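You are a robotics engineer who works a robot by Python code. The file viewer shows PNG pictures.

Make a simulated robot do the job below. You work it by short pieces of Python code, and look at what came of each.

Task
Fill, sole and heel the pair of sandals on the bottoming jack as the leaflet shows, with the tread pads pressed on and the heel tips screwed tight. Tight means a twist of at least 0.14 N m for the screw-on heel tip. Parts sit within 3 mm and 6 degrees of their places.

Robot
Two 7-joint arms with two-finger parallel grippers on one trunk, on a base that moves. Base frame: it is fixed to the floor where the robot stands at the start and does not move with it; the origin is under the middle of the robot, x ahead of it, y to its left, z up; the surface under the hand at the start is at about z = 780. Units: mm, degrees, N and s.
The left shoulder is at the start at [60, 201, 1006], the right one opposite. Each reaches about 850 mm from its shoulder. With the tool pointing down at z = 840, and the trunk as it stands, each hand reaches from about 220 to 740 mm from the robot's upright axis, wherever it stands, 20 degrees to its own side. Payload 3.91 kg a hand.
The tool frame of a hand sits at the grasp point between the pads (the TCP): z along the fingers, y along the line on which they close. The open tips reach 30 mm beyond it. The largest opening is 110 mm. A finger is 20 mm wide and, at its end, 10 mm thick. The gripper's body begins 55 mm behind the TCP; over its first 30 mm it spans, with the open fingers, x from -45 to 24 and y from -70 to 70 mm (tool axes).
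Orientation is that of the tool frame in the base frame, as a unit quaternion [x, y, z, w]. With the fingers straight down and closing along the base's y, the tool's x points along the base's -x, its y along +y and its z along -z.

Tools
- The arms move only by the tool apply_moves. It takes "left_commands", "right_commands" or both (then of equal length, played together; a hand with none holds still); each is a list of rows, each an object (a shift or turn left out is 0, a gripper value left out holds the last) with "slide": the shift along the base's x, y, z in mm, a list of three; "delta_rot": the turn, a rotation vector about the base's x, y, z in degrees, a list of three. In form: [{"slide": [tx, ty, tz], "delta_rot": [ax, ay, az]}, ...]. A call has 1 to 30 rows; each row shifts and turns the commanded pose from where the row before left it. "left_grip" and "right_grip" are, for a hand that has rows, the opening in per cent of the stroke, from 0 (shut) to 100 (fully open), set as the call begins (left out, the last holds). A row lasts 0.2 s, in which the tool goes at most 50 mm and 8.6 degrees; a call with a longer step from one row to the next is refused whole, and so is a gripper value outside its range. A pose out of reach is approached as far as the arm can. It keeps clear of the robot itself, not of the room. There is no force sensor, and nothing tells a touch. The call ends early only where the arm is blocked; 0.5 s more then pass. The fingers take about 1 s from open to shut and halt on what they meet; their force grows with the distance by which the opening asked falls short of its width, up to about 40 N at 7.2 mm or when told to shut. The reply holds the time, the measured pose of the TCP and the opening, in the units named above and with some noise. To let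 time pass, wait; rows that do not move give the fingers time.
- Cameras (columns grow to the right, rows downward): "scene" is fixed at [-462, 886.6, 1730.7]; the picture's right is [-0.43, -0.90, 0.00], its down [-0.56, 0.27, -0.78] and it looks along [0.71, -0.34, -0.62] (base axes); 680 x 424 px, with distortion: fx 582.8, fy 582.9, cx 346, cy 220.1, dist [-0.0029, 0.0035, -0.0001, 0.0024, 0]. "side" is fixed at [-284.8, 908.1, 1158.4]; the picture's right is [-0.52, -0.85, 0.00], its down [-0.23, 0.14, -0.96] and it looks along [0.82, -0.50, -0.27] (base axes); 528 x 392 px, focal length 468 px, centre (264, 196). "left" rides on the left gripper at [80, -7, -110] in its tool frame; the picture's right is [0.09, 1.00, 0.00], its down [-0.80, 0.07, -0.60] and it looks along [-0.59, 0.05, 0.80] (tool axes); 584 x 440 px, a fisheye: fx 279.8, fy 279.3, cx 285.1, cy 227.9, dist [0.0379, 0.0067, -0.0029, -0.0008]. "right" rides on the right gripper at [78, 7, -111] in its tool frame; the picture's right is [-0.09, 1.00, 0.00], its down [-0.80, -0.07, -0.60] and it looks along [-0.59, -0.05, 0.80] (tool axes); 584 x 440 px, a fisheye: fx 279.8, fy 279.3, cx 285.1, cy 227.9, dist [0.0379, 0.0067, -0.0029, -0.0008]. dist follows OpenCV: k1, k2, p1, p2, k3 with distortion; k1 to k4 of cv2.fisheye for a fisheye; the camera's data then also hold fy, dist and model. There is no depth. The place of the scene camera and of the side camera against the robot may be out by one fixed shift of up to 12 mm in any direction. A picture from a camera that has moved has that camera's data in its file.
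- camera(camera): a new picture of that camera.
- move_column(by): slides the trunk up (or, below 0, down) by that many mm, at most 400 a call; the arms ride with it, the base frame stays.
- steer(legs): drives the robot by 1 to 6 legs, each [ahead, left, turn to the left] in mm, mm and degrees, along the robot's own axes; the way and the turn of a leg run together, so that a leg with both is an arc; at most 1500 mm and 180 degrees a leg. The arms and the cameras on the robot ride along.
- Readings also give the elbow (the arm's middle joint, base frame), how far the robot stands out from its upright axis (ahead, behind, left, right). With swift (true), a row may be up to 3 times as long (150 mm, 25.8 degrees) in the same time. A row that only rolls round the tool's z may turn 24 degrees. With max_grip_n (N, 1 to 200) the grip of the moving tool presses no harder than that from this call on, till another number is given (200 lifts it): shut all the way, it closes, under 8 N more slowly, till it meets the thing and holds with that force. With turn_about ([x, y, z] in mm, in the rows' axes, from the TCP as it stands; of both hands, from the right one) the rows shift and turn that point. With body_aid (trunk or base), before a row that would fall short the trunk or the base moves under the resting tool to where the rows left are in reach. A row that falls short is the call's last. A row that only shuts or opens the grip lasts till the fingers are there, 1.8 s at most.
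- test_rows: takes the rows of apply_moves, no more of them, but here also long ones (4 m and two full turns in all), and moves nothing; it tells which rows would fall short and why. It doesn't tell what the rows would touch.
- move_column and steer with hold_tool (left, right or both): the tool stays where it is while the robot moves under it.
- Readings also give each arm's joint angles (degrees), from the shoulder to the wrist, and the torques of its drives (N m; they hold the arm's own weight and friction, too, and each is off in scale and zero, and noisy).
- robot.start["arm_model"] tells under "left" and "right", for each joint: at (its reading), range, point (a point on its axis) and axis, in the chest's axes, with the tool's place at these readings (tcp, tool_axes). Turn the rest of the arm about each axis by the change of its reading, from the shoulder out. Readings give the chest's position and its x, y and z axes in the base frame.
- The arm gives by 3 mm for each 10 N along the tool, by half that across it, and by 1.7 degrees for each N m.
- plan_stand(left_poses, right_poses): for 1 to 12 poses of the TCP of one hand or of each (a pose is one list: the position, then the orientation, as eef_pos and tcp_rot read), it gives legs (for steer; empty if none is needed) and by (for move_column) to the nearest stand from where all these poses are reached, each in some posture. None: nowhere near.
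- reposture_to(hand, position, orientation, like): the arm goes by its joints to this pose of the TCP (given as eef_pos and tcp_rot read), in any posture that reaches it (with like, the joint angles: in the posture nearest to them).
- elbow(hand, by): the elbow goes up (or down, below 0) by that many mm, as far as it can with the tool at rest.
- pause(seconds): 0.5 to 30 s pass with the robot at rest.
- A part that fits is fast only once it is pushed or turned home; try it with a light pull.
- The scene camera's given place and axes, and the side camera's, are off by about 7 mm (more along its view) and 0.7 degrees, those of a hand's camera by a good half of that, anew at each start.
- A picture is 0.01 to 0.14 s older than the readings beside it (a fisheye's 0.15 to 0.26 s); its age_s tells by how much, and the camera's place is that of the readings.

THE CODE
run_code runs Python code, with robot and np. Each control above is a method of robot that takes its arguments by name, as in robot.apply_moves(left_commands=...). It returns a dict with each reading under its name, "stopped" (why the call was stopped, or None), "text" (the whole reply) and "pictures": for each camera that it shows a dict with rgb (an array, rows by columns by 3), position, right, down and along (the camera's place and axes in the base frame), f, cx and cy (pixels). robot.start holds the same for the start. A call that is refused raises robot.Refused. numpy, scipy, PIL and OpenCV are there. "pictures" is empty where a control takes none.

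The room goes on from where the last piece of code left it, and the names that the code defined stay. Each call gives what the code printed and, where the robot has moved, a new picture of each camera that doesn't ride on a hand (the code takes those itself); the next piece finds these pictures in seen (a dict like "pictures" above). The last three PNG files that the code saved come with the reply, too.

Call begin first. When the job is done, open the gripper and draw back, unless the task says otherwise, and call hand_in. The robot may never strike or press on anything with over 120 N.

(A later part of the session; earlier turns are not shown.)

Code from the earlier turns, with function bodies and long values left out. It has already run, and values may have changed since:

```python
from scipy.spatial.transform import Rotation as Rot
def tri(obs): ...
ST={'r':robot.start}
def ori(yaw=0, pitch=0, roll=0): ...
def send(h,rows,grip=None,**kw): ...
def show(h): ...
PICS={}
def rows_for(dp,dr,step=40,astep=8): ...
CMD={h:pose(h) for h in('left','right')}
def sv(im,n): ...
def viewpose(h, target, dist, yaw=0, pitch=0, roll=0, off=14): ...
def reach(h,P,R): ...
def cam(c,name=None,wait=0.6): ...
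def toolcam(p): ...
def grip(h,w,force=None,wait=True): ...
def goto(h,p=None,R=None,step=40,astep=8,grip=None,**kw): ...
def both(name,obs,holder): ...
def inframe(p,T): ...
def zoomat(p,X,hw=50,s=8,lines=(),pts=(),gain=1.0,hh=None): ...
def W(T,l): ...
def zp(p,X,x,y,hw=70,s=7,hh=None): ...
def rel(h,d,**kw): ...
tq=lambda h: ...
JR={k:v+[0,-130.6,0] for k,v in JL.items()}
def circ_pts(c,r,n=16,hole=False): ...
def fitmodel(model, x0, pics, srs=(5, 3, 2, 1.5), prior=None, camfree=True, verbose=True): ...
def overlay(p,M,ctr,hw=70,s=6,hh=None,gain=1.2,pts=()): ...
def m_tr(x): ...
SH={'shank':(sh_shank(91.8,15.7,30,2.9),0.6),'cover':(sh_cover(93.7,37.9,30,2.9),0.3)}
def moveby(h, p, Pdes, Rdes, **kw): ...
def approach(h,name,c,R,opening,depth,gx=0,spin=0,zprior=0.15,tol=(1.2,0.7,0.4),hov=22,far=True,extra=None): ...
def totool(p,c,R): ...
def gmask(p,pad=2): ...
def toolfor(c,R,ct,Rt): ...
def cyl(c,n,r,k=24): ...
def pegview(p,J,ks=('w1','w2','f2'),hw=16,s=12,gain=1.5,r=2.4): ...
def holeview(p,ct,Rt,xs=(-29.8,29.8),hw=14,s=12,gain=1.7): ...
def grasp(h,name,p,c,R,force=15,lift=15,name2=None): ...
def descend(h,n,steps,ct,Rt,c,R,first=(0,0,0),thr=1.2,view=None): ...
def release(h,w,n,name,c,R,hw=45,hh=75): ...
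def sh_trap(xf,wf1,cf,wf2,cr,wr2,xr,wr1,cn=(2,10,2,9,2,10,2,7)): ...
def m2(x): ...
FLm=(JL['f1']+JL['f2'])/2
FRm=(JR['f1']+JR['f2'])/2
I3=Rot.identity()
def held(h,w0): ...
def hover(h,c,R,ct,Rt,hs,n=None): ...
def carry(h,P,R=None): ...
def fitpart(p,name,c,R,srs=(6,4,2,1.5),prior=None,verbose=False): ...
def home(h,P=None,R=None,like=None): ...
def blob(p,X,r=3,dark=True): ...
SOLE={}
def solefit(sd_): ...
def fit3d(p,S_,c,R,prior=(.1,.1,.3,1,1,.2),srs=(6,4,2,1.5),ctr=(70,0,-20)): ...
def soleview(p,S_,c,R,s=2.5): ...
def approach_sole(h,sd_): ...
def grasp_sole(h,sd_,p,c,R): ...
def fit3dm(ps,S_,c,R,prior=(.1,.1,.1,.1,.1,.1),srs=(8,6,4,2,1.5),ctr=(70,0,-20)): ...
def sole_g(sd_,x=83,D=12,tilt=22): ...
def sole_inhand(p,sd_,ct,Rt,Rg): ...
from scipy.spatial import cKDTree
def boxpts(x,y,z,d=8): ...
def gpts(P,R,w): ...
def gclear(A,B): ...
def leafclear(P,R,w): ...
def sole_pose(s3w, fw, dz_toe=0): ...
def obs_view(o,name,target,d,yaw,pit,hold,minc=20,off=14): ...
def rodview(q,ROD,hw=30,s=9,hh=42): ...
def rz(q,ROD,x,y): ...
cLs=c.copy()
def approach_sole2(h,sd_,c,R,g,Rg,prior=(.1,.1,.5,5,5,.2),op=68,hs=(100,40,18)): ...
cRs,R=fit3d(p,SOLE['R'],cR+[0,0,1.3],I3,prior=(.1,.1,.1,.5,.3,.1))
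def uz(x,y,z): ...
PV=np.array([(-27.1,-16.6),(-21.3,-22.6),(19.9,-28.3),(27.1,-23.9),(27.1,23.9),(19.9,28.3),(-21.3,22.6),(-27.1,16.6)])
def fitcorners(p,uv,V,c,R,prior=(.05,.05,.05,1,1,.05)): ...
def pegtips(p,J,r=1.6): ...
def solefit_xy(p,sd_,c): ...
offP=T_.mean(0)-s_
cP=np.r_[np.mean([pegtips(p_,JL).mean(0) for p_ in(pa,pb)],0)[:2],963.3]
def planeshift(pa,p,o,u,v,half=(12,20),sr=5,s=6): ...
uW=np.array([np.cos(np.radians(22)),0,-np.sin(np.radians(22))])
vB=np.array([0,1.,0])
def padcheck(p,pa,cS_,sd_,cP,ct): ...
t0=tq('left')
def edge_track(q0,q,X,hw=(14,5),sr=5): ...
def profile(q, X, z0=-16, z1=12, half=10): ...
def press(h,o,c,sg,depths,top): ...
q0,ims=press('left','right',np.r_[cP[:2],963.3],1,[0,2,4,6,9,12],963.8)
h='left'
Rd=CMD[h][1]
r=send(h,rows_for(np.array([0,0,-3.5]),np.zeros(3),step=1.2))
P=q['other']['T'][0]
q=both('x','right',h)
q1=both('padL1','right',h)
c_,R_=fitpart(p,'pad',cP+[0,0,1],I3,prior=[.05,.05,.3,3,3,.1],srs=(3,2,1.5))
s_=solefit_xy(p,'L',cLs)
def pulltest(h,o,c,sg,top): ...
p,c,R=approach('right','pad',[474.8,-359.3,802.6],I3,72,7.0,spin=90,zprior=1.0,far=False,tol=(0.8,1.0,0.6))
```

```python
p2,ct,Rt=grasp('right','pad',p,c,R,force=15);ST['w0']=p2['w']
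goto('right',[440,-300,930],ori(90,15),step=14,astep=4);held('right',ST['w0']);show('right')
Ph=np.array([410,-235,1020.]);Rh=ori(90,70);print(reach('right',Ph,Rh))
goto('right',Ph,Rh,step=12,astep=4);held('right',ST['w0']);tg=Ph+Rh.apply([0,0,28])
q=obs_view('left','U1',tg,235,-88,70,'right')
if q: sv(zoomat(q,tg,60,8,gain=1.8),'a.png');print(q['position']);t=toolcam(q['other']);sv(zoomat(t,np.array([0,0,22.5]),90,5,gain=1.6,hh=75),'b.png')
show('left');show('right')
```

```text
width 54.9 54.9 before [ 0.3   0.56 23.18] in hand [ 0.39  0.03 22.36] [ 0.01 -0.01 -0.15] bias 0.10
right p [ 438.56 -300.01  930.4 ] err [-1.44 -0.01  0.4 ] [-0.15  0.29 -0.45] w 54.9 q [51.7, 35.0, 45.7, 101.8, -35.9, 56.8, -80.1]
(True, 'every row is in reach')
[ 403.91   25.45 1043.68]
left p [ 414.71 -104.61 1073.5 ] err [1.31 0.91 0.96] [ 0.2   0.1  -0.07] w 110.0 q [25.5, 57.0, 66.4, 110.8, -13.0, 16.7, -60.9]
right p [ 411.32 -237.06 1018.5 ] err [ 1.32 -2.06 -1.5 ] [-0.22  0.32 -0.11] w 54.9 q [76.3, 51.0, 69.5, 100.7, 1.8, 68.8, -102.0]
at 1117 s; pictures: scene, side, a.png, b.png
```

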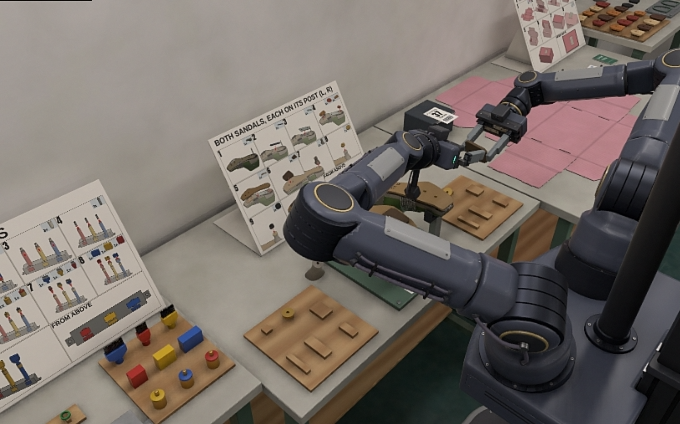

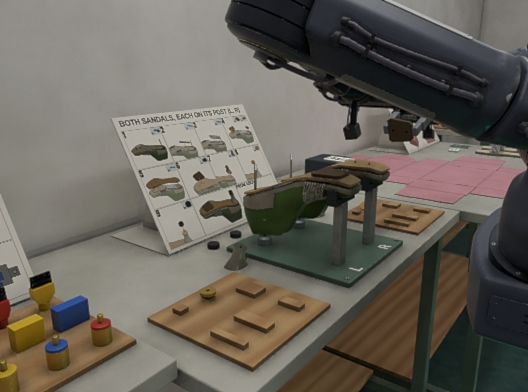

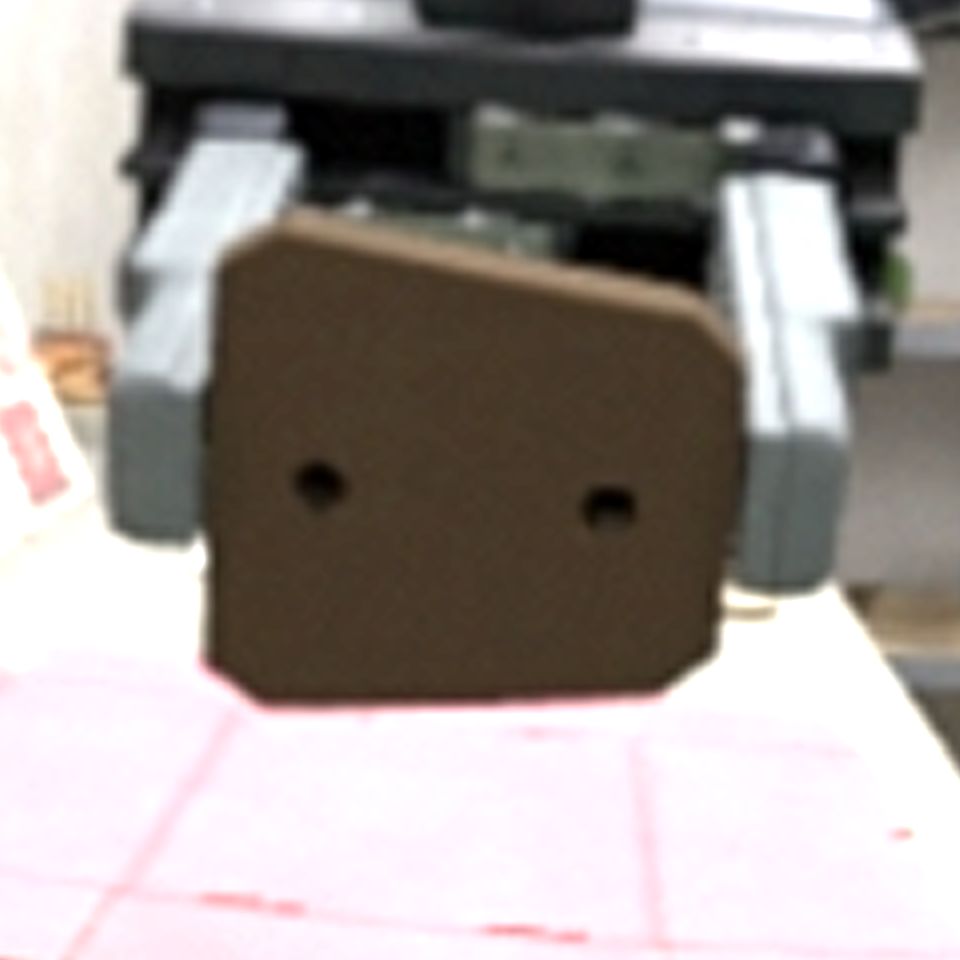

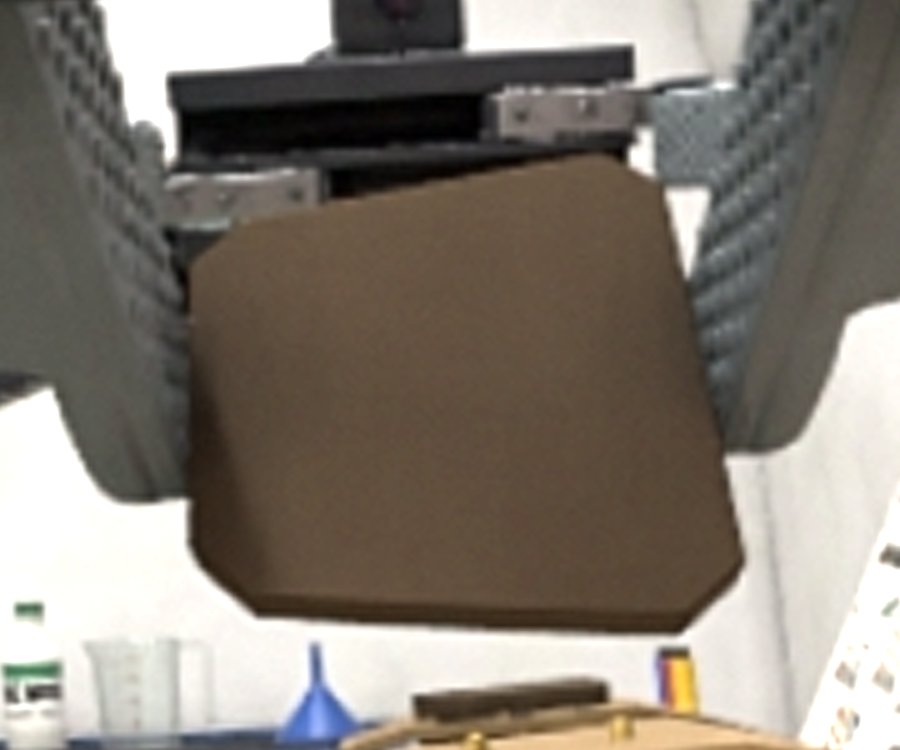

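```python
qt=inframe(q,q['other']['T'])
hA,hB=uz(320,485,28),uz(610,508,28);print(hA,hB,(hA+hB)/2,np.linalg.norm(hA-hB))
F=np.array([uz(x,y,30) for x,y in[(112,382),(203,392),(197,543),(112,535),(752,430),(843,438),(830,592),(742,588)]]);print(F.mean(0))
uv=np.array([zp(t,np.array([0,0,22.5]),x,y,90,5,75)[1:] for x,y in[(191,263),(240,221),(590,153),(662,183),(745,556),(685,612),(252,595),(190,540)]])
ct,Rt=fitcorners(t,uv,PV,np.array([0,0,22.5]),ori(90,0).inv());print(ct,(Rt*ori(90,0)).as_rotvec(degrees=True))
Rt=Rot.from_rotvec([0,0,(Rt*ori(90,0)).as_rotvec(degrees=True)[2]],degrees=True)*ori(90,0).inv()
goto('left',[430,220,1080],ori(-70,45))
cPR=np.r_[FRm[:2],963.6]
Pd,Rd=toolfor(cPR+[0,0,45],I3,ct,Rt)
goto('right',Pd+[0,-120,10],Rd,step=12,astep=4);held('right',ST['w0']);show('right')
goto('right',Pd+[0,-18,-13],Rd,step=12);goto('right',Pd+[0,42,-28],Rd,step=10);held('right',ST['w0'])
paR=cam('right');sv(pegview(paR,JR,('f1','f2'),16,14),'b.png');show('right')
T_=pegtips(paR,JR);s_=solefit_xy(paR,'R',cRs*[1,1,0]+[0,0,958]);print(T_.mean(0),T_[0]-T_[1],s_,ST['res'],T_.mean(0)-s_)
```

```text
[  1.05 -15.71  28.  ] [ 0.9  14.23 28.  ] [ 0.97 -0.74 28.  ] 29.93604990898843
[-0.59  0.03 30.  ]
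rms 0.44
[ 0.36  0.15 22.32] [-0.5   0.05 -0.7 ]
right p [ 433.51 -189.71 1041.2 ] err [ 2.47 -0.05  0.28] [ 0.06  0.32 -0.13] w 54.9 q [26.9, 25.6, 48.4, 102.2, -39.5, 72.9, -53.1]
right p [ 430.52  -25.58 1003.4 ] err [-0.53  2.07  0.48] [-0.   -0.   -0.13] w 54.9 q [0.9, 42.7, 43.7, 97.7, -46.9, 71.6, -27.1]
[429.35 -69.36 961.05] [29.76  0.16  0.07] [429.92 -69.56 958.  ] (136, np.float64(0.19)) [-0.57  0.2   3.05]
at 1128 s; pictures: scene, side, b.png
```

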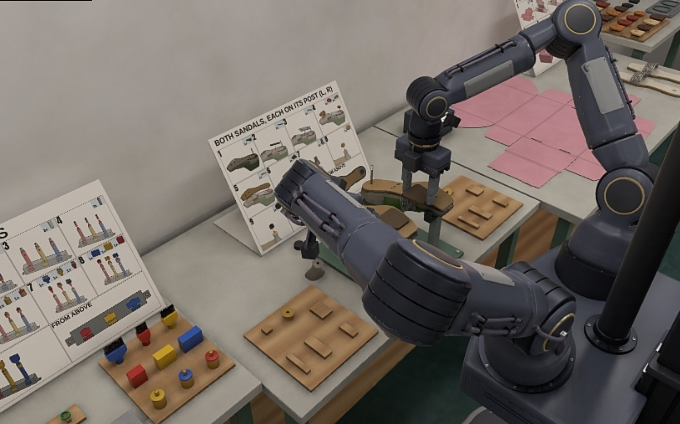

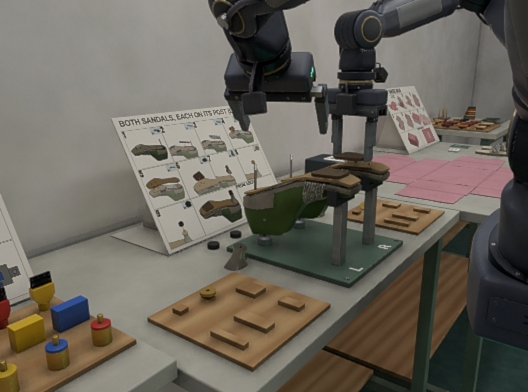

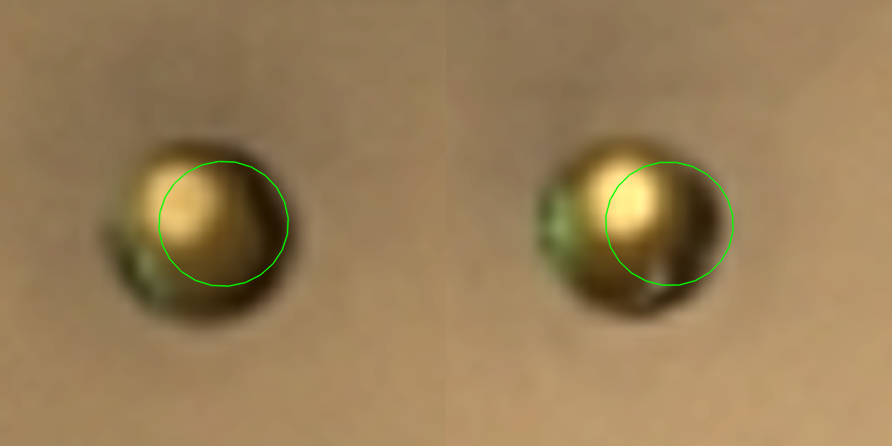

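```python
ct=np.array([0.55,0.0,22.3]);cRs2=cRs*[1,1,0]+[0,0,958];offP=T_.mean(0)-s_;cPR=np.r_[T_.mean(0)[:2],963.6]
def padcheck(p,pa,cS_,sd_,cP,ct):
    sg=1 if sd_=='L' else -1
    s_=solefit_xy(p,sd_,cS_);d,cc,_,_=planeshift(pa,p,cS_+[84,2*sg,-26],uW,vB,(9,19))
    P_=W(p['T'],ct);e1,e2=(P_-s_-offP)[:2],(P_-cP-d)[:2];print('pad-pegs: readings',P_-cP,'outline',e1,'text',e2,round(cc,2),'w',p['w'],'tq',(tq(p['hand'])-t0)[:6]);return (e1+e2)/2
t0=tq('right')
p=hover('right',cPR,I3,ct,Rt,[14,9.5]);e=padcheck(p,paR,cRs2,'R',cPR,ct)
rel('right',np.r_[-e,-3.2],step=2);p=cam('right');e=padcheck(p,paR,cRs2,'R',cPR,ct)
q=obs_view('left','V3',FRm+[0,0,3],275,-80,64,'right')
if q: sv(zoomat(q,FRm,50,11,gain=1.5,hh=30),'a.png')
sv(soleview(p,SOLE['R'],solefit_xy(p,'R',cRs2)+[15,0,0],I3),'b.png')
```

```text
hover [ 0.5   2.03 10.21] [-0.07 -0.02 -0.22]
pad-pegs: readings [ 0.5   2.03 10.21] outline [0.63 2.17] text [-0.43  1.26] 0.98 w 54.9 tq [ 0.09  0.25 -0.08  0.02 -0.03 -0.01]
pad-pegs: readings [-0.16 -1.3   6.03] outline [0.57 0.13] text [ 0.33 -0.43] 0.98 w 54.9 tq [ 0.52  0.24 -0.11  0.31 -0.07  0.02]
at 1134 s; pictures: scene, side, a.png, b.png
```

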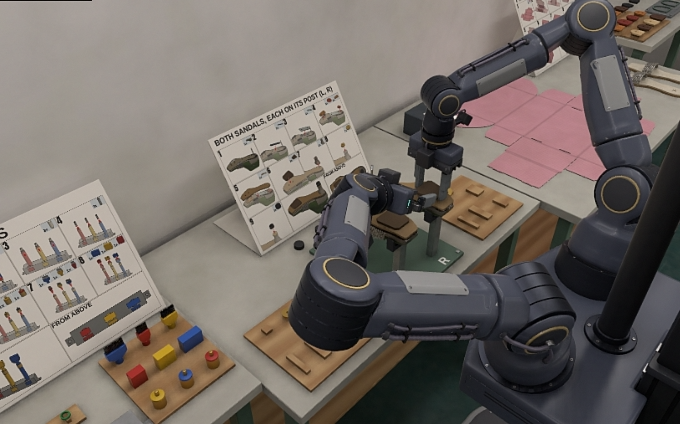

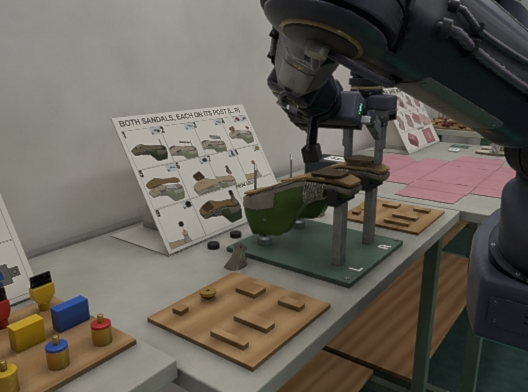

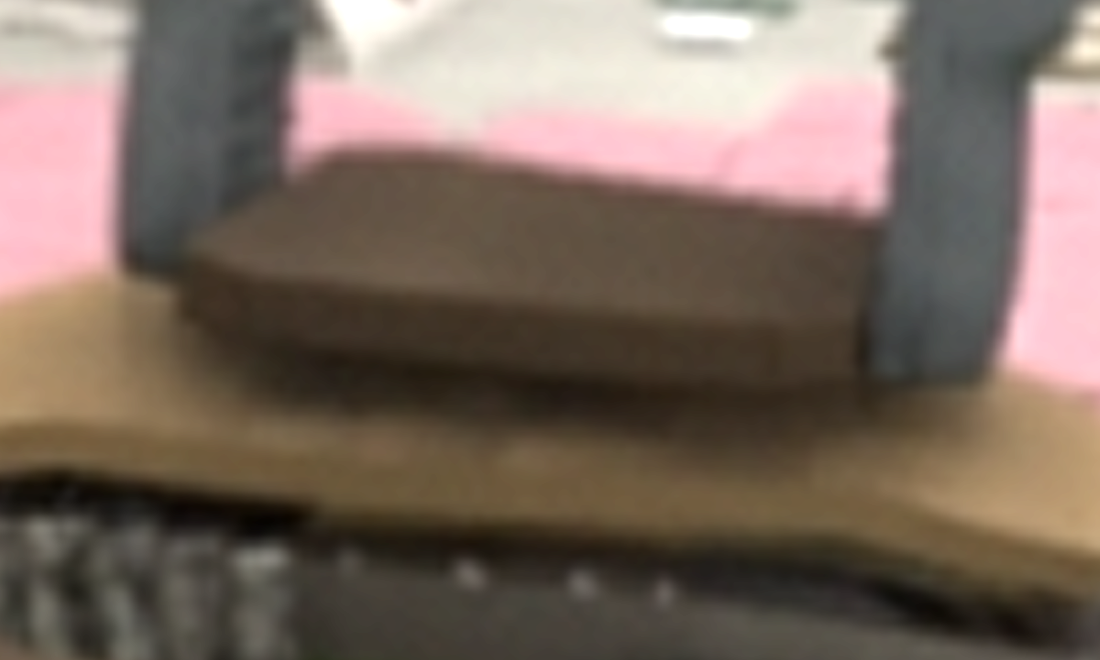

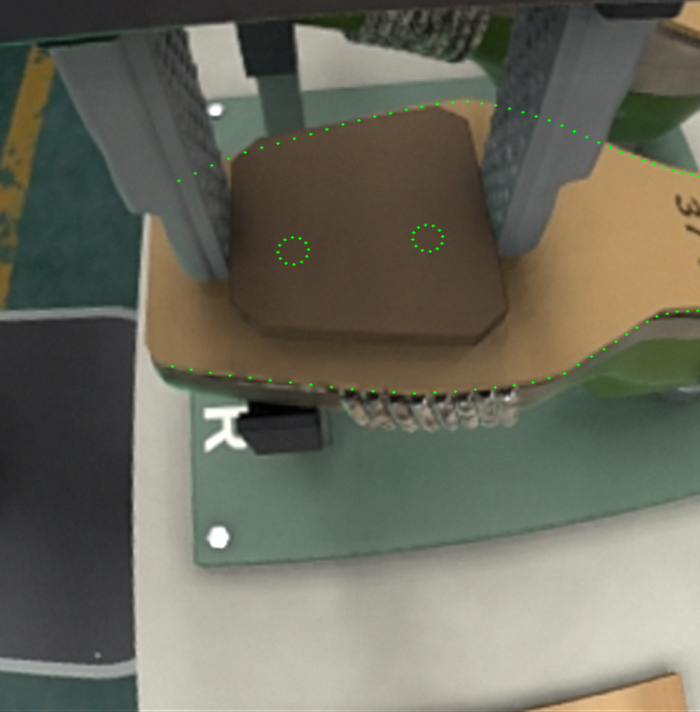

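```python
t0=tq('right');ims=[]
for i,d in enumerate([2,1.3,1.0,1.0,1.0]):
    rel('right',np.r_[-e*0.7 if i<2 else [0,0],-d],step=2);q=both('V3','left','right');p=q['other'];e=padcheck(p,paR,cRs2,'R',cPR,ct);dt=tq('right')-t0
    if dt[1]+dt[3]>1.6:break
ims=[zoomat(q,FRm,50,11,gain=1.5,hh=22)[:482,:1098]]
rel('right',[0,0,0.4]);grip('right',68);rel('right',[0,0,6],step=3);rel('right',[0,0,14],step=7)
q=both('padR0','left','right');p=q['other']
c_,R_=fitpart(p,'pad',cPR+[0,0,0.3],I3,prior=[.05,.05,3,3,3,.1],srs=(3,2,1.5));s_=solefit_xy(p,'R',cRs2);print(c_,c_-s_-offP*[1,1,0],R_.as_rotvec(degrees=True),ST['bias'])
ims.append(zoomat(q,FRm,50,11,gain=1.5,hh=22)[:482,:1098]);sv(np.vstack(ims),'a.png');sv(overlay(p,[(c_,R_,*SH['pad'])],c_,90,4,hh=75,gain=1.4),'b.png')
```

```text
pad-pegs: readings [ 0.97 -0.63  4.28] outline [0.15 0.53] text [-0.76 -0.44] 0.98 w 54.9 tq [ 0.1   0.   -0.04  0.03 -0.03  0.02]
pad-pegs: readings [-0.12  0.02  4.03] outline [-0.59  0.19] text [-1.44 -0.82] 0.97 w 54.9 tq [ 1.13  0.79 -0.81  0.51 -0.18  0.35]
pad-pegs: readings [-0.2  -0.08  3.93] outline [-0.69  0.37] text [-1.64 -0.81] 0.98 w 54.9 tq [ 0.81  0.43 -0.82  0.31 -0.18  0.35]
pad-pegs: readings [0.18 0.28 2.41] outline [-0.21  0.6 ] text [-1.1  -0.27] 0.98 w 54.9 tq [ 1.31  1.11 -1.11  0.81 -0.05  0.63]
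[430.07 -69.43 963.9 ] [-0.53  0.7   5.89] [ 0.05  0.01 -0.14] 0.37362181232797786
at 1142 s; pictures: scene, side, a.png, b.png
```

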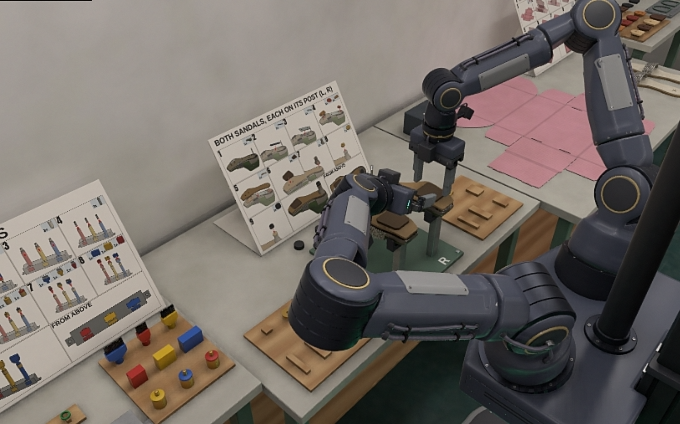

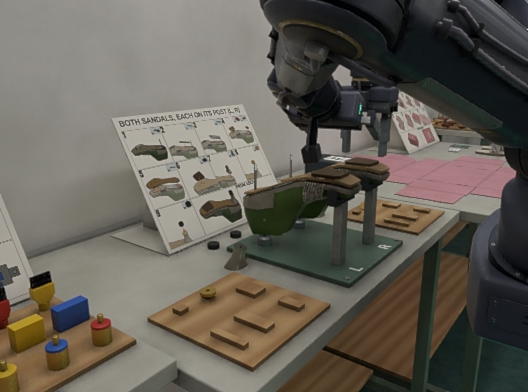

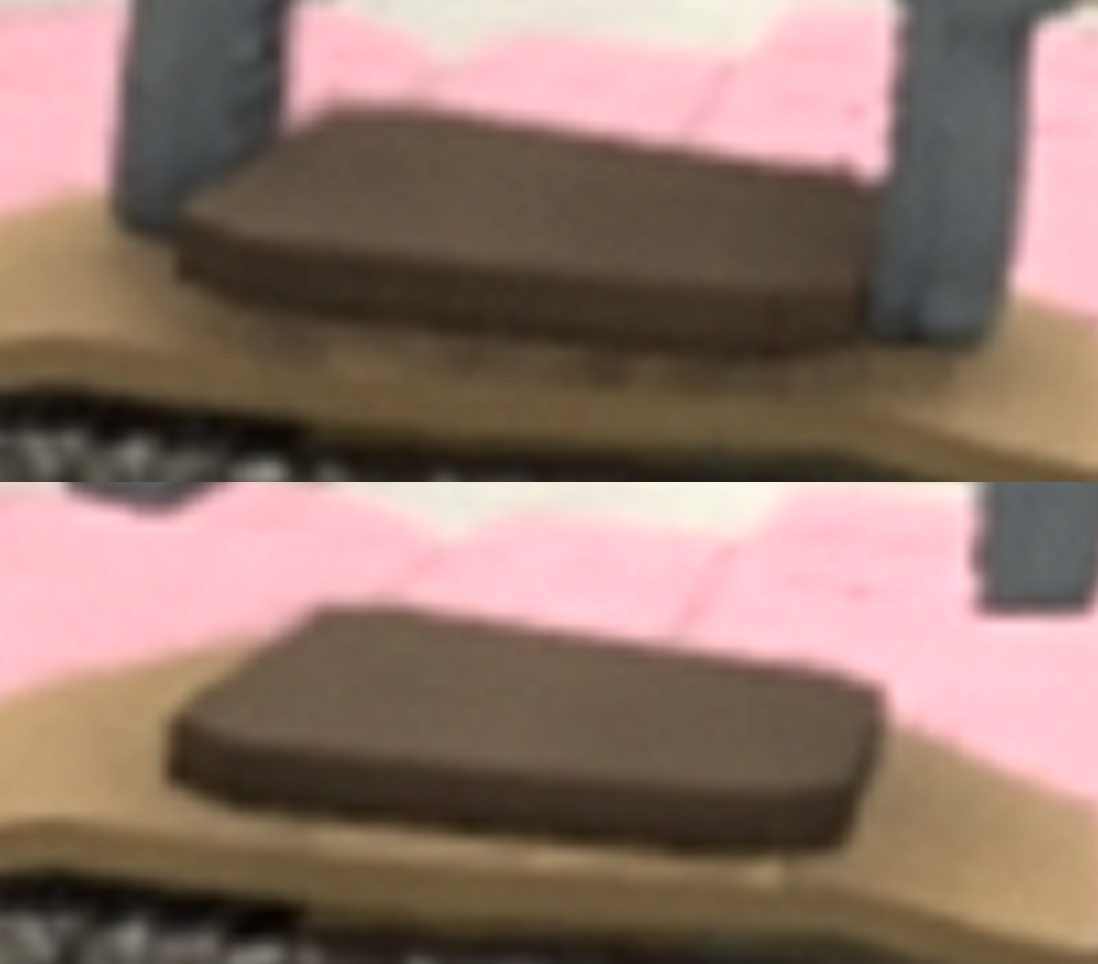

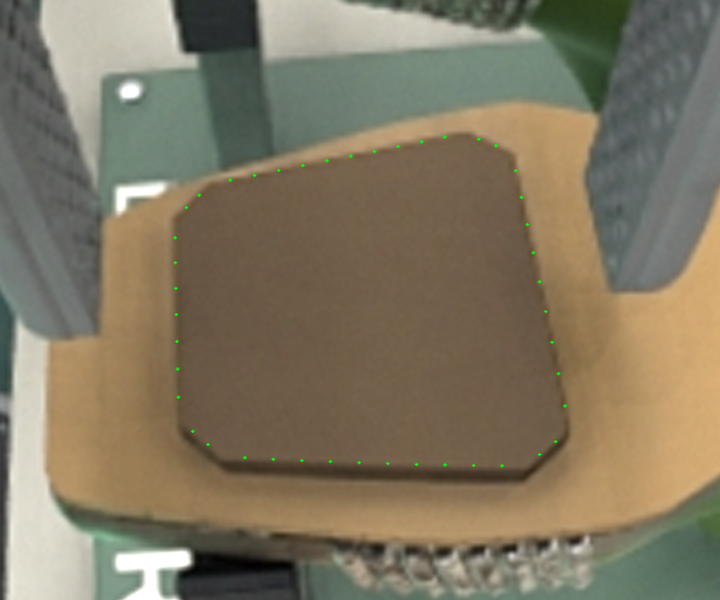

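```python
c=np.r_[cPR[:2]+[0.5,0],963.3]
q0,ims=press('right','left',c,-1,[0,3,6,10,13.5],963.8)
h='right';Rd=CMD[h][1];send(h,rows_for(np.array([0,0,11.]),np.zeros(3),step=3));CMD[h]=(CMD[h][0]+[0,0,11],Rd);rel(h,[0,0,14],step=5)
grip(h,68);q1=both('padR1','left',h)
sv(np.vstack([zoomat(x,FRm,50,11,gain=1.5,hh=22)[:482,:1098] for x in(PICS['padR0'],q1)]),'b.png')
pulltest('right','left',c,-1,964.6)
```

```text
cmd 0 tip z 963.86 give 0.1 xy [-0.11  1.13] tq [ 0.25  0.02  0.19  0.36 -0.04  0.03] pad [ 0.55 -0.16  0.99] [0.06 0.   1.  ] sole [0.   0.06 0.99] None
cmd 3 tip z 964.08 give 3.3 xy [-0.14  1.16] tq [ 1.76  2.08 -1.94  0.61 -0.66 -0.15] pad [0.24 0.05 0.99] [0.21 0.24 0.99] sole [-0.24  0.11  0.97] None
cmd 6 tip z 964.76 give 7.0 xy [-0.24  0.35] tq [ 1.57  4.82 -2.5   2.08 -0.28 -0.5 ] pad [ 0.39 -0.03  1.  ] [0.33 0.16 0.99] sole [0.3  0.04 0.98] None
cmd 10 tip z 964.74 give 10.9 xy [-0.23  0.44] tq [ 2.69  7.92 -3.89  4.08 -0.26 -0.83] pad [ 0.85 -0.09  0.99] [0.69 0.04 0.99] sole [0.92 0.03 0.98] None
cmd 13.5 tip z 964.6 give 14.3 xy [0.31 0.7 ] tq [ 3.9  11.2  -5.69  6.58 -0.04 -0.74] pad [ 1.78 -0.24  0.99] [0.94 0.03 1.  ] sole [ 1.18 -0.07  0.95] None
pre [ 1.18  0.34 25.25]
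w 54.7
z -0.005399549736694098 [-0.12 -0.08  0.38 -0.67] pad [0.07 0.   1.  ] sole [ 0.44 -0.02  0.98] last [ 0.03 -0.04  0.99]
z 0.22717793725905722 [-1.88 -1.57  1.67  0.51] pad [0.2  0.39 0.98] sole [0.41 0.37 0.87] last [-0.04  0.07  0.98]
after pad [-0.4  -0.24  0.86] sole [-0.16  0.01  0.98] last [-0.11 -0.01  0.98]
at 1166 s; pictures: scene, side, b.png, a.png
```

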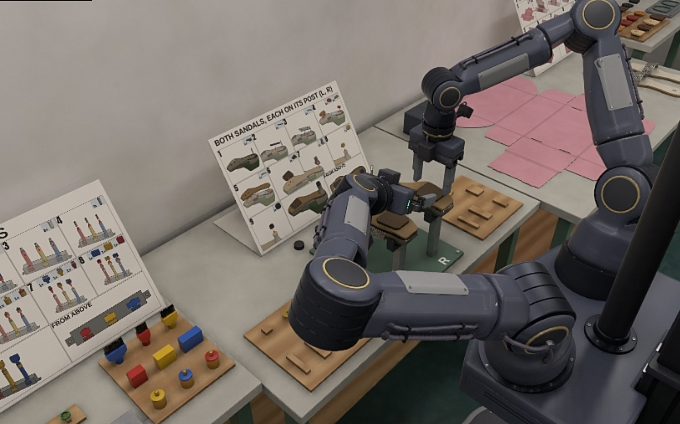

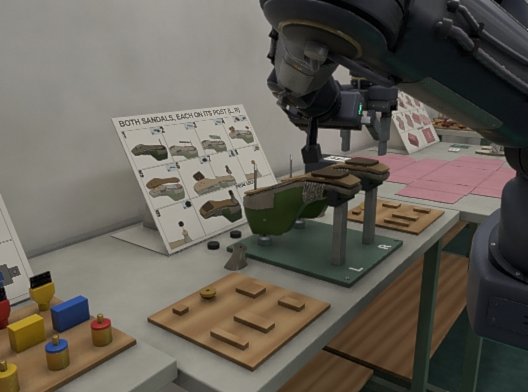

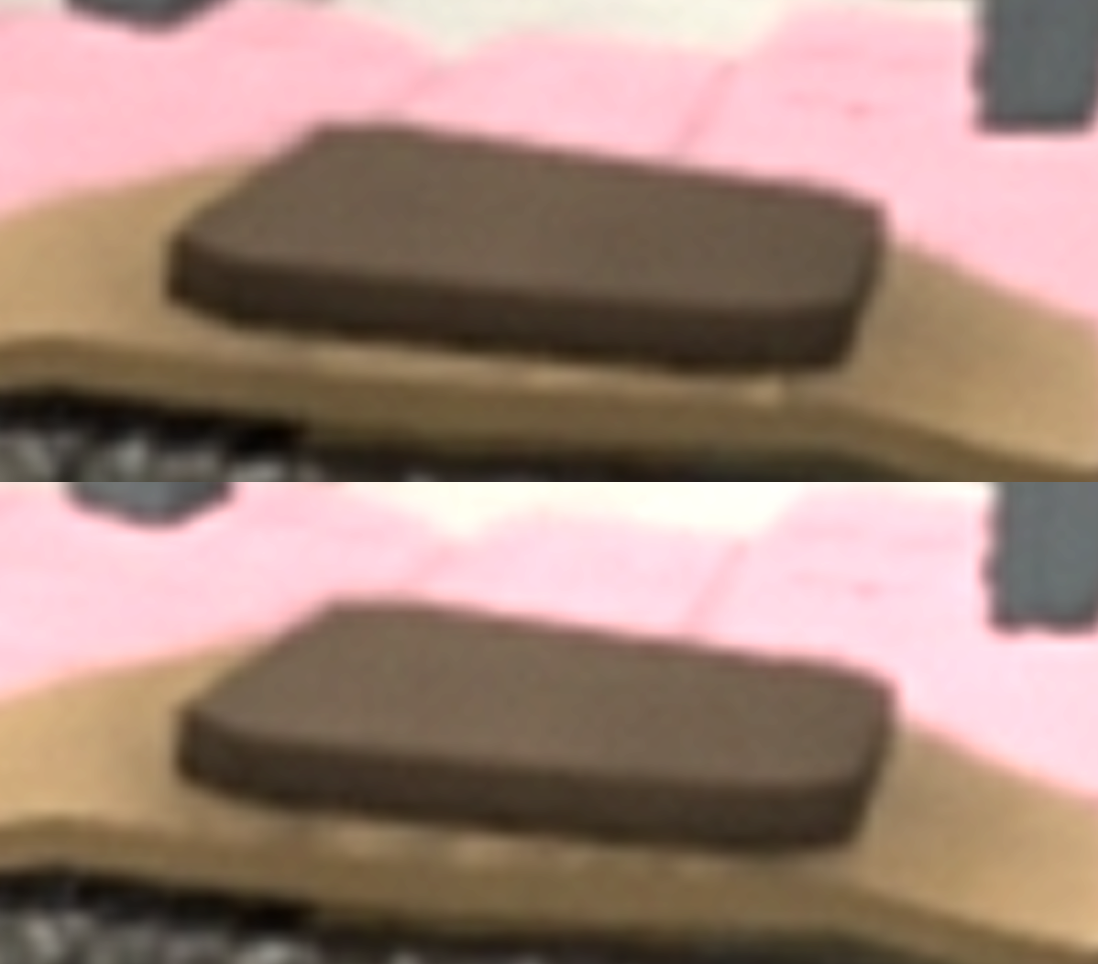

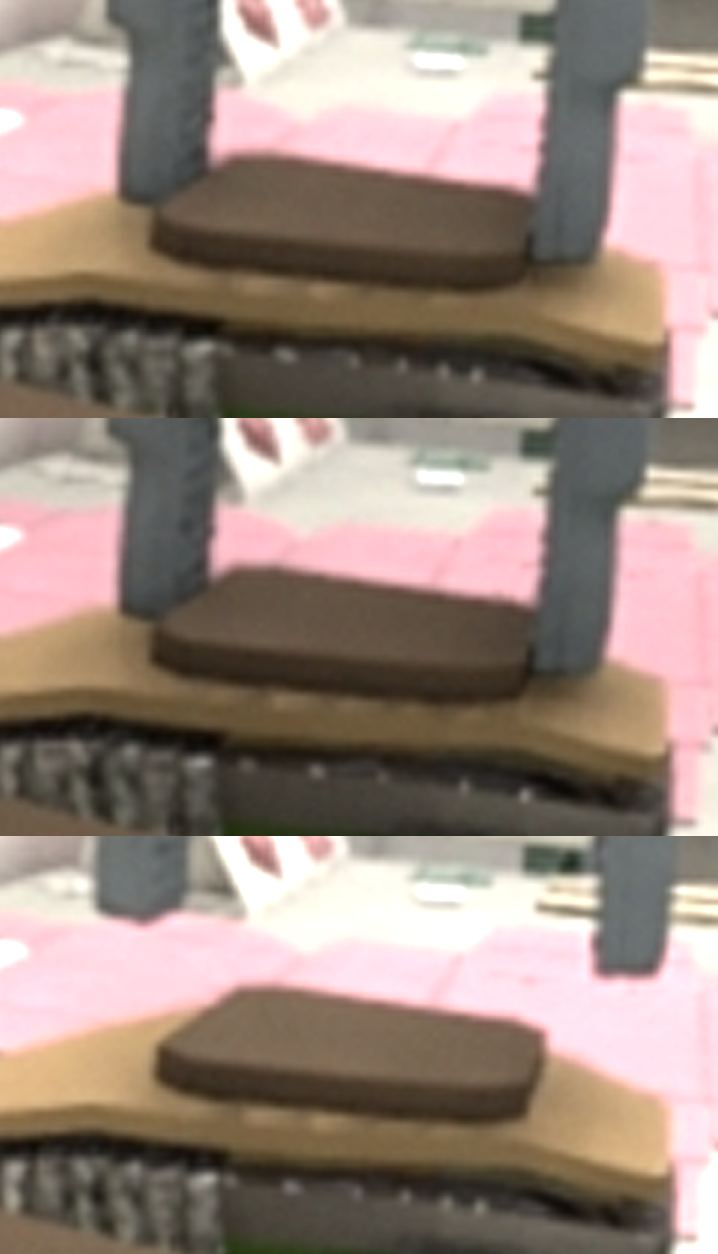

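```python
def shoe_pts(sd_):
    S_=SOLE[sd_]['Pl'][:60];c0=np.array([445.8,60.3 if sd_=='L' else -70.1,958]);out=[]
    for i in range(30):
        for t in np.linspace(-0.04,1.04,7):
            P=c0+S_[i]*(1-t)+S_[30+i]*t
            for z in np.arange(P[2]+(7 if -45<S_[i,0]<14 else 0),800,-10): out.append([P[0],P[1],z])
    for z in np.arange(900,962,5): out.append([601.3,c0[1],z])
    out+= [[381,c0[1]+y,z] for y in(-22,0,22) for z in(950,930,910)]+[[622,c0[1]+y,z] for y in(-15,0,15) for z in(900,880,860,840)]
    return np.array(out)
OBS=cKDTree(np.vstack([shoe_pts('L'),shoe_pts('R')]))
def leafclear(P,R,w):
    q=gpts(P,R,w);d1=(703+(q[:,2]-780)*0.6-q[:,0])*0.857;d2=np.maximum(np.abs(q[:,1]-3)-215,0);d3=np.maximum(q[:,2]-1065,0)
    return np.where((d2>0)|(d3>0),np.sqrt(np.maximum(d1,0)**2+d2**2+d3**2),d1).min()
def sclear(P,R,w): g_=gpts(P,R,w);return OBS.query(g_)[0].min(),leafclear(P,R,w),g_[:,2].min()
def pathclear(h,P,R,w=None,n=6):
    w=ST['r'][h+'_gripper_width'] if w is None else w;P0,R0=CMD[h];dr=(R*R0.inv()).as_rotvec()
    return np.array([sclear(P0+(np.array(P)-P0)*t,Rot.from_rotvec(dr*t)*R0,w) for t in np.linspace(1/n,1,n)]).min(0)
def look2(h,name,target,dist,yaw=0,pitch=0,roll=0,off=14,zlo=828,minc=14):
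    P,Rr=viewpose(h,target,dist,yaw,pitch,roll,off);cl=pathclear(h,P,Rr)
    if cl[0]<minc or cl[1]<20 or cl[2]<zlo: print(name,'no room',P,cl);return
    ok,t=reach(h,P,Rr)
    if not ok: print(name,P,t[:150]);return
    goto(h,P,Rr);return cam(h,name)
rel('right',[0,-30,50],grip=100);goto('right',[470,-280,1030],ori(40,10))
goto('left',[470,260,1060],ori(-45,25));goto('left',[540,240,990],ori(-20,10))
HL=np.array([567,160,803.]);HR=np.array([596,-200,803.])
for i,(d,yw,pt,rl) in enumerate([(215,0,0,0),(230,-25,32,0),(215,-60,42,0),(205,-90,48,0),(205,-118,38,0),(200,-90,5,0)]):
    look2('left','HL%d'%i,HL,d,yw,pt,rl)
show('left')
ks=[k for k in PICS if k.startswith('HL')];ims=[zoomat(PICS[k],HL,45,6,gain=1.2)[:538,:538] for k in ks];print(ks)
while len(ims)%3: ims.append(ims[-1]*0)
sv(np.vstack([np.hstack(ims[i:i+3]) for i in range(0,len(ims),3)]),'a.png')
```

```text
HL0 no room [594.99 167.   901.61] [  1.54 131.11 871.61]
HL5 no room [574.   135.83 889.49] [ 12.35  89.76 856.56]
left p [587.4  183.77 894.6 ] err [-0.23 -0.12  2.82] [0.06 0.24 0.14] w 110.0 q [30.2, 78.0, 65.3, 49.2, -46.8, 93.4, -101.7]
['HL1', 'HL2', 'HL3', 'HL4']
at 1181 s; pictures: scene, side, a.png
```

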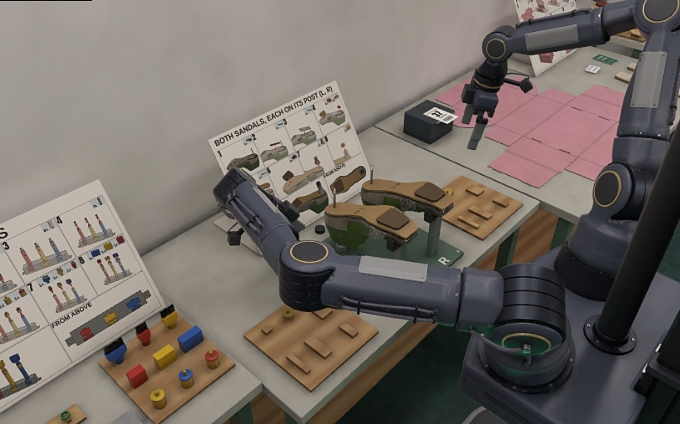

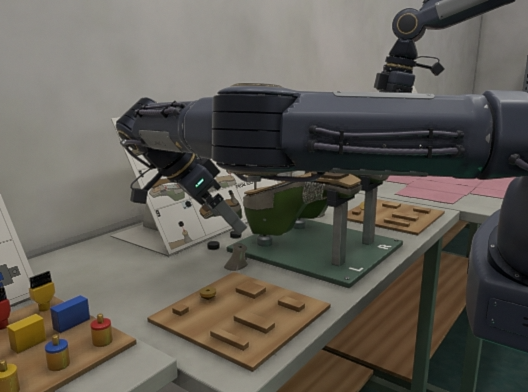

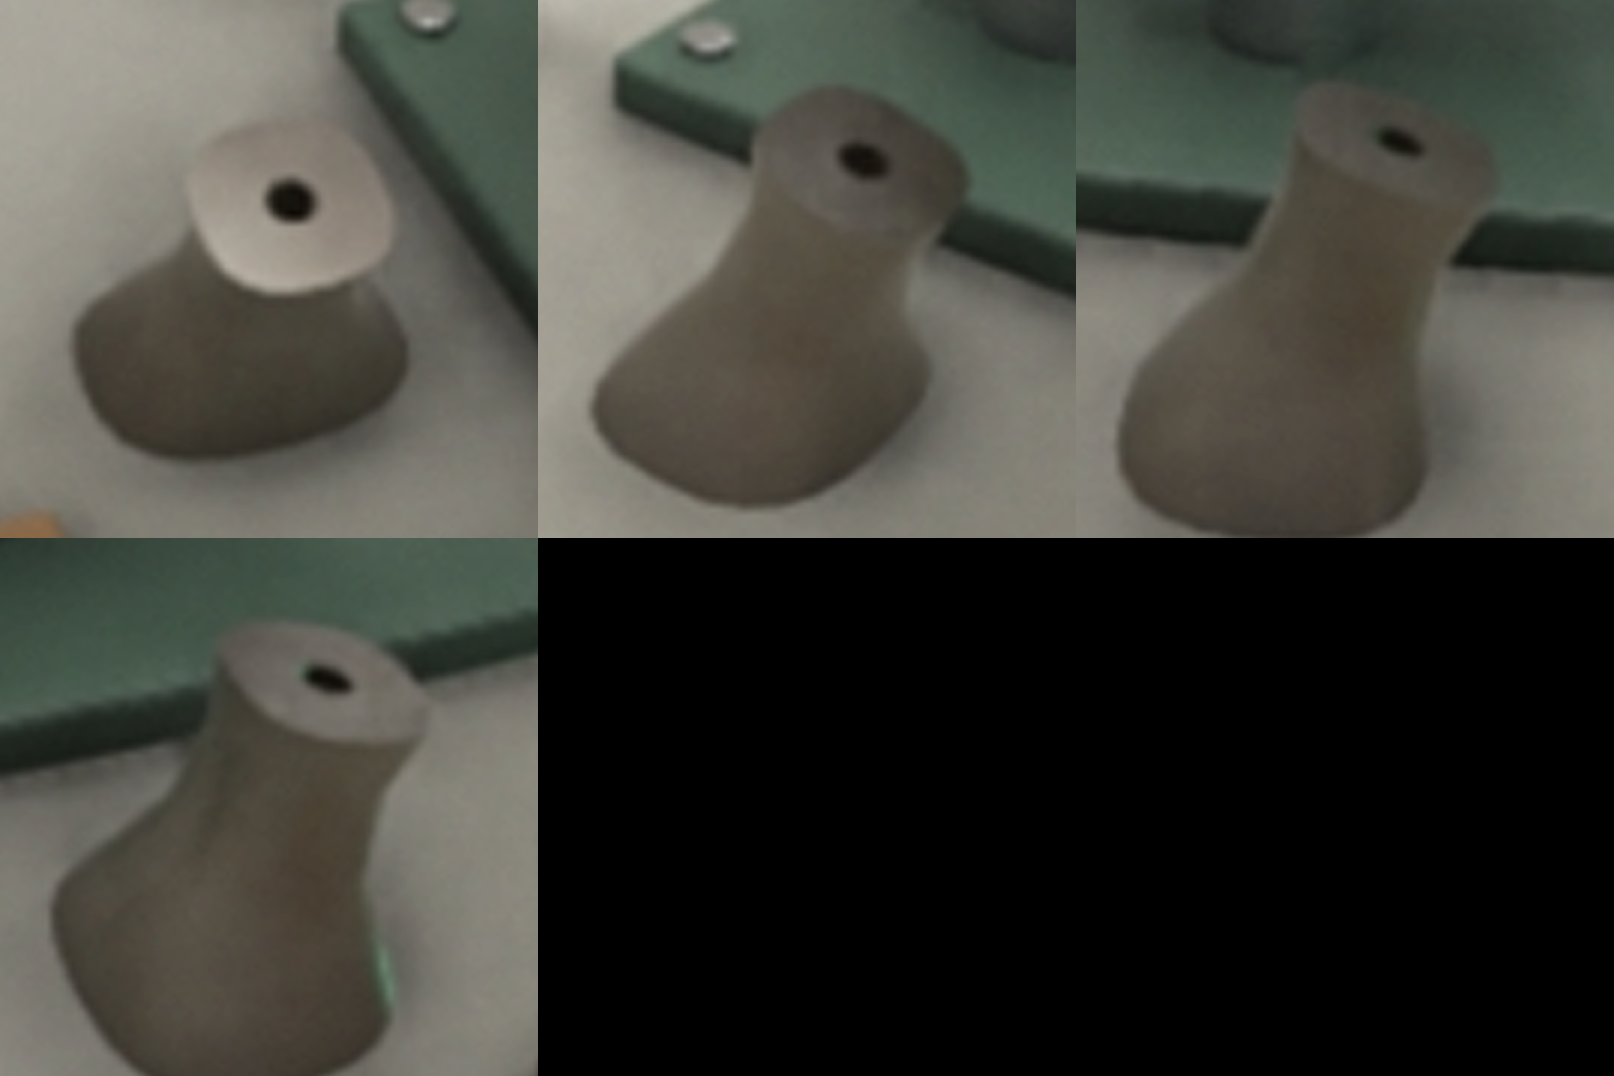

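```python
goto('left',[570,215,960],ori(-70,20))
look2('left','HL0',HL,290,0,-8,0,off=8)
goto('left',[520,260,1020],ori(0,0))
goto('right',[540,-280,990],ori(20,10))
for i,(d,yw,pt,rl) in enumerate([(230,0,5,0),(225,15,35,0),(215,55,42,0),(205,88,48,0),(205,112,36,0)]):
    look2('right','HR%d'%i,HR,d,yw,pt,rl)
goto('right',[560,-260,970],ori(60,20));show('right');show('left')
ks=[k for k in PICS if k.startswith('HR')];ims=[zoomat(PICS[k],HR,45,6,gain=1.2)[:538,:538] for k in ks];print(ks)
if 'HL0' in PICS: ims.append(zoomat(PICS['HL0'],HL,45,6,gain=1.2)[:538,:538])
while len(ims)%3: ims.append(ims[-1]*0)
sv(np.vstack([np.hstack(ims[i:i+3]) for i in range(0,len(ims),3)]),'a.png')
```

```text
right p [ 559.92 -259.98  969.  ] err [-0.08  0.02 -1.  ] [-0.25  0.06  0.32] w 110.2 q [47.0, 52.1, 64.5, 83.8, -54.5, 66.2, -38.0]
left p [ 520.32  258.29 1021.3 ] err [ 0.32 -1.71  1.3 ] [ 0.02  0.11 -0.04] w 110.0 q [29.1, 37.9, 45.7, 83.7, -47.0, 78.1, 25.4]
['HR0', 'HR1', 'HR2', 'HR3', 'HR4']
at 1202 s; pictures: scene, side, a.png
```

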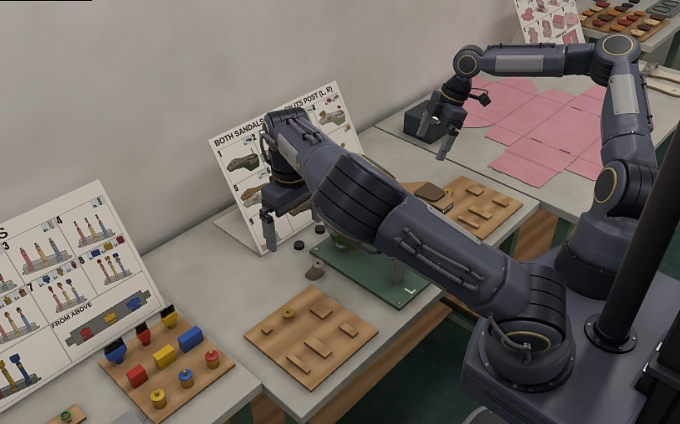

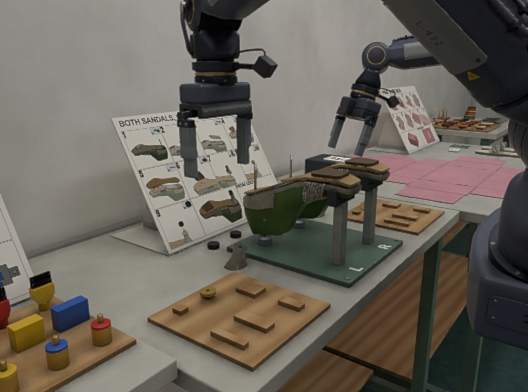

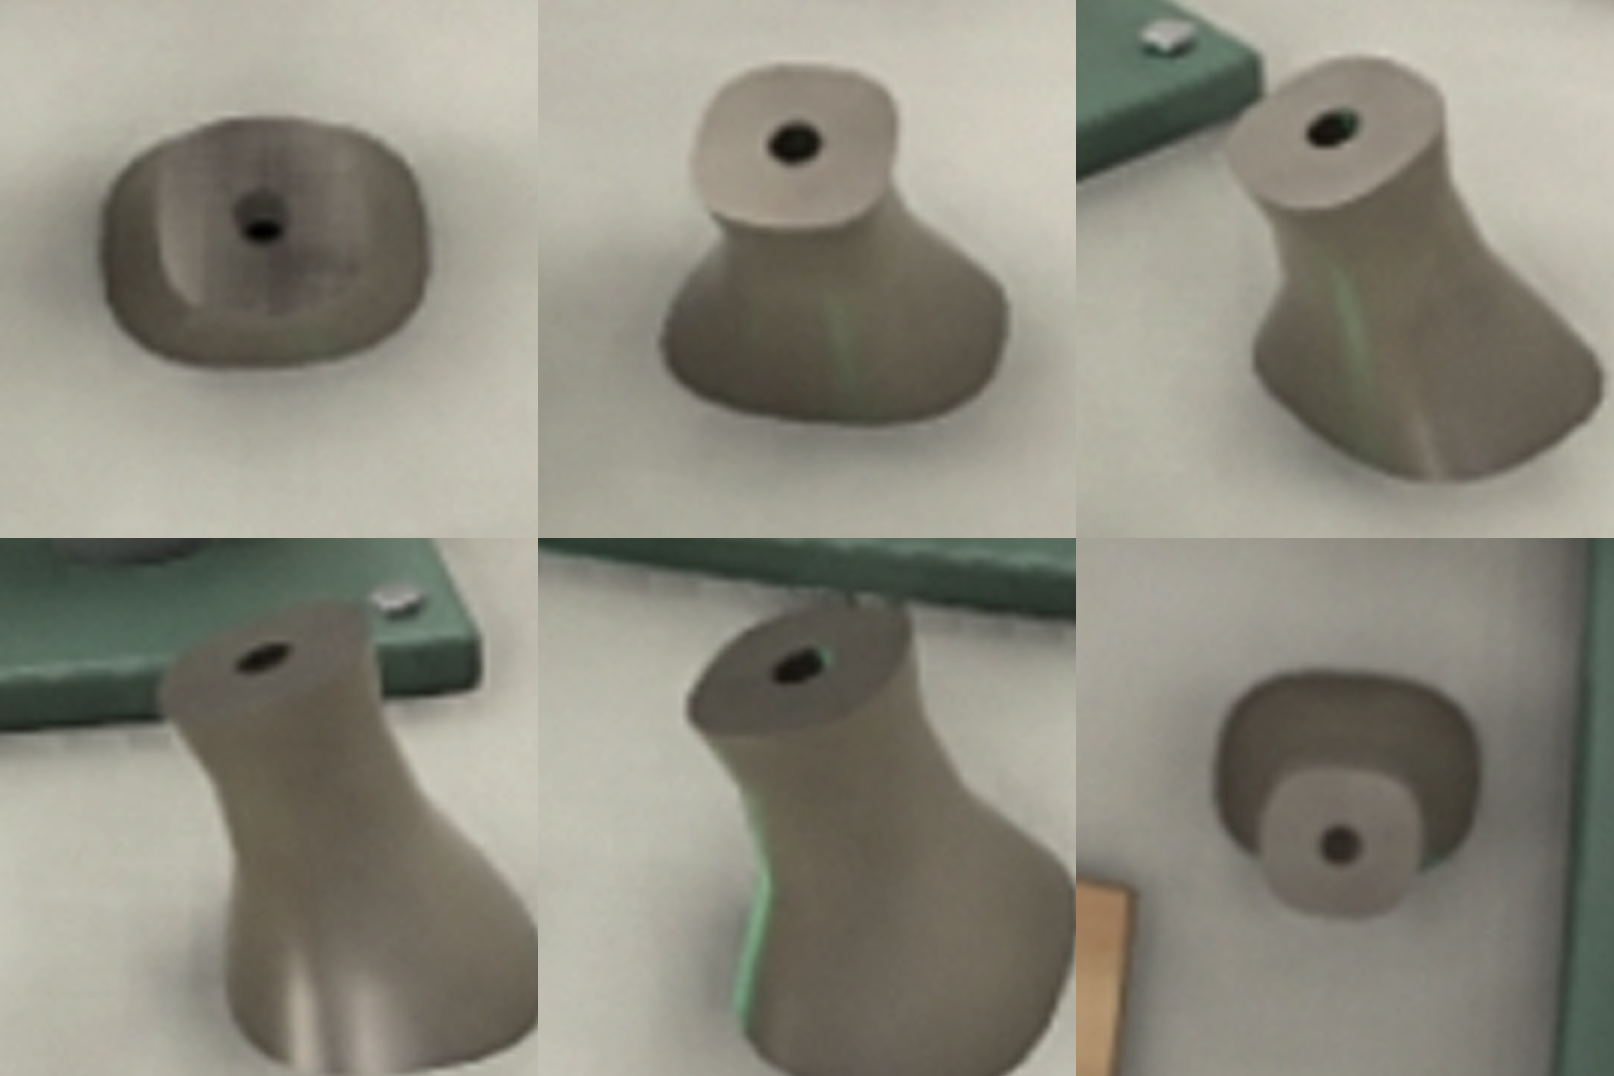

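```python
def superell(ax,ay,n,cx=0,m=32):
    t=(np.arange(m)+0.5)/m*2*np.pi;r=(np.abs(np.cos(t)/ax)**n+np.abs(np.sin(t)/ay)**n)**(-1/n);P=np.stack([r*np.cos(t),r*np.sin(t)],1)
    N=np.stack([np.sign(P[:,0])*np.abs(P[:,0]/ax)**(n-1)/ax,np.sign(P[:,1])*np.abs(P[:,1]/ay)**(n-1)/ay],1);return P+[cx,0],N/np.linalg.norm(N,axis=1)[:,None]
def heeltop(ax,ay,n,cx,rh):
    a=superell(ax,ay,n,cx);b=circ_pts((0,0),rh,12,True);return np.vstack([a[0],b[0]]),np.vstack([a[1],b[1]])
HE_={}
for nm,H0,pts in(('HL',HL,{'HL1':(290,200),'HL2':(864-538,160),'HL3':(1400-1076,142),'HL4':(328,678-538),'HL0':(1339-1076,845-538)}),('HR',HR,{'HR0':(261,214),'HR1':(793-538,143),'HR2':(1332-1076,128),'HR3':(262,658-538),'HR4':(801-538,664-538)})):
    X,r=tri([zp(PICS[k],H0,*v,45,6) for k,v in pts.items()]);print(nm,X,r)
    ps=[PICS[k] for k in pts]
    def mdl(x): return [(X+x[:3],Rot.from_euler('ZYX',[x[3],x[4],x[5]],degrees=True),heeltop(*x[6:11]),0.0)]
    x,pc_=fitmodel(mdl,[0,0,0,0,-16,0,12,12,2.7,0,3.1],ps,srs=(4,3,2,1.5),prior=[.2,.2,.2,.05,.05,.05,.1,.1,1,.2,1]);print(X+x[:3],x[3:]);HE_[nm]=(x,X,pc_,mdl(x))
sv(np.vstack([np.hstack([overlay(p,HE_[nm][3],HE_[nm][1],24,7)[:334,:334] for p in HE_[nm][2]]) for nm in HE_]),'a.png')
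```

```text
HL [561.42 160.33 821.38] [[-0.5, -0.1], [1.3, -0.8], [-1.1, 0.7], [0.4, 0.1], [-0.0, 0.1]]
edges 203 med res 0.103
[561.39 160.33 821.1 ] [ -0.1  -15.19  -0.06  12.42  12.39   2.6    0.06   2.92]
HR [ 596.52 -199.42  822.41] [[0.2, 0.0], [0.1, -0.5], [-0.4, -0.1], [0.2, 1.3], [0.1, -0.9]]
edges 200 med res 0.109
[ 596.44 -199.57  822.54] [  0.11 -15.35  -0.35  12.28  12.45   2.63   0.01   3.06]
at 1202 s; pictures: a.png
```

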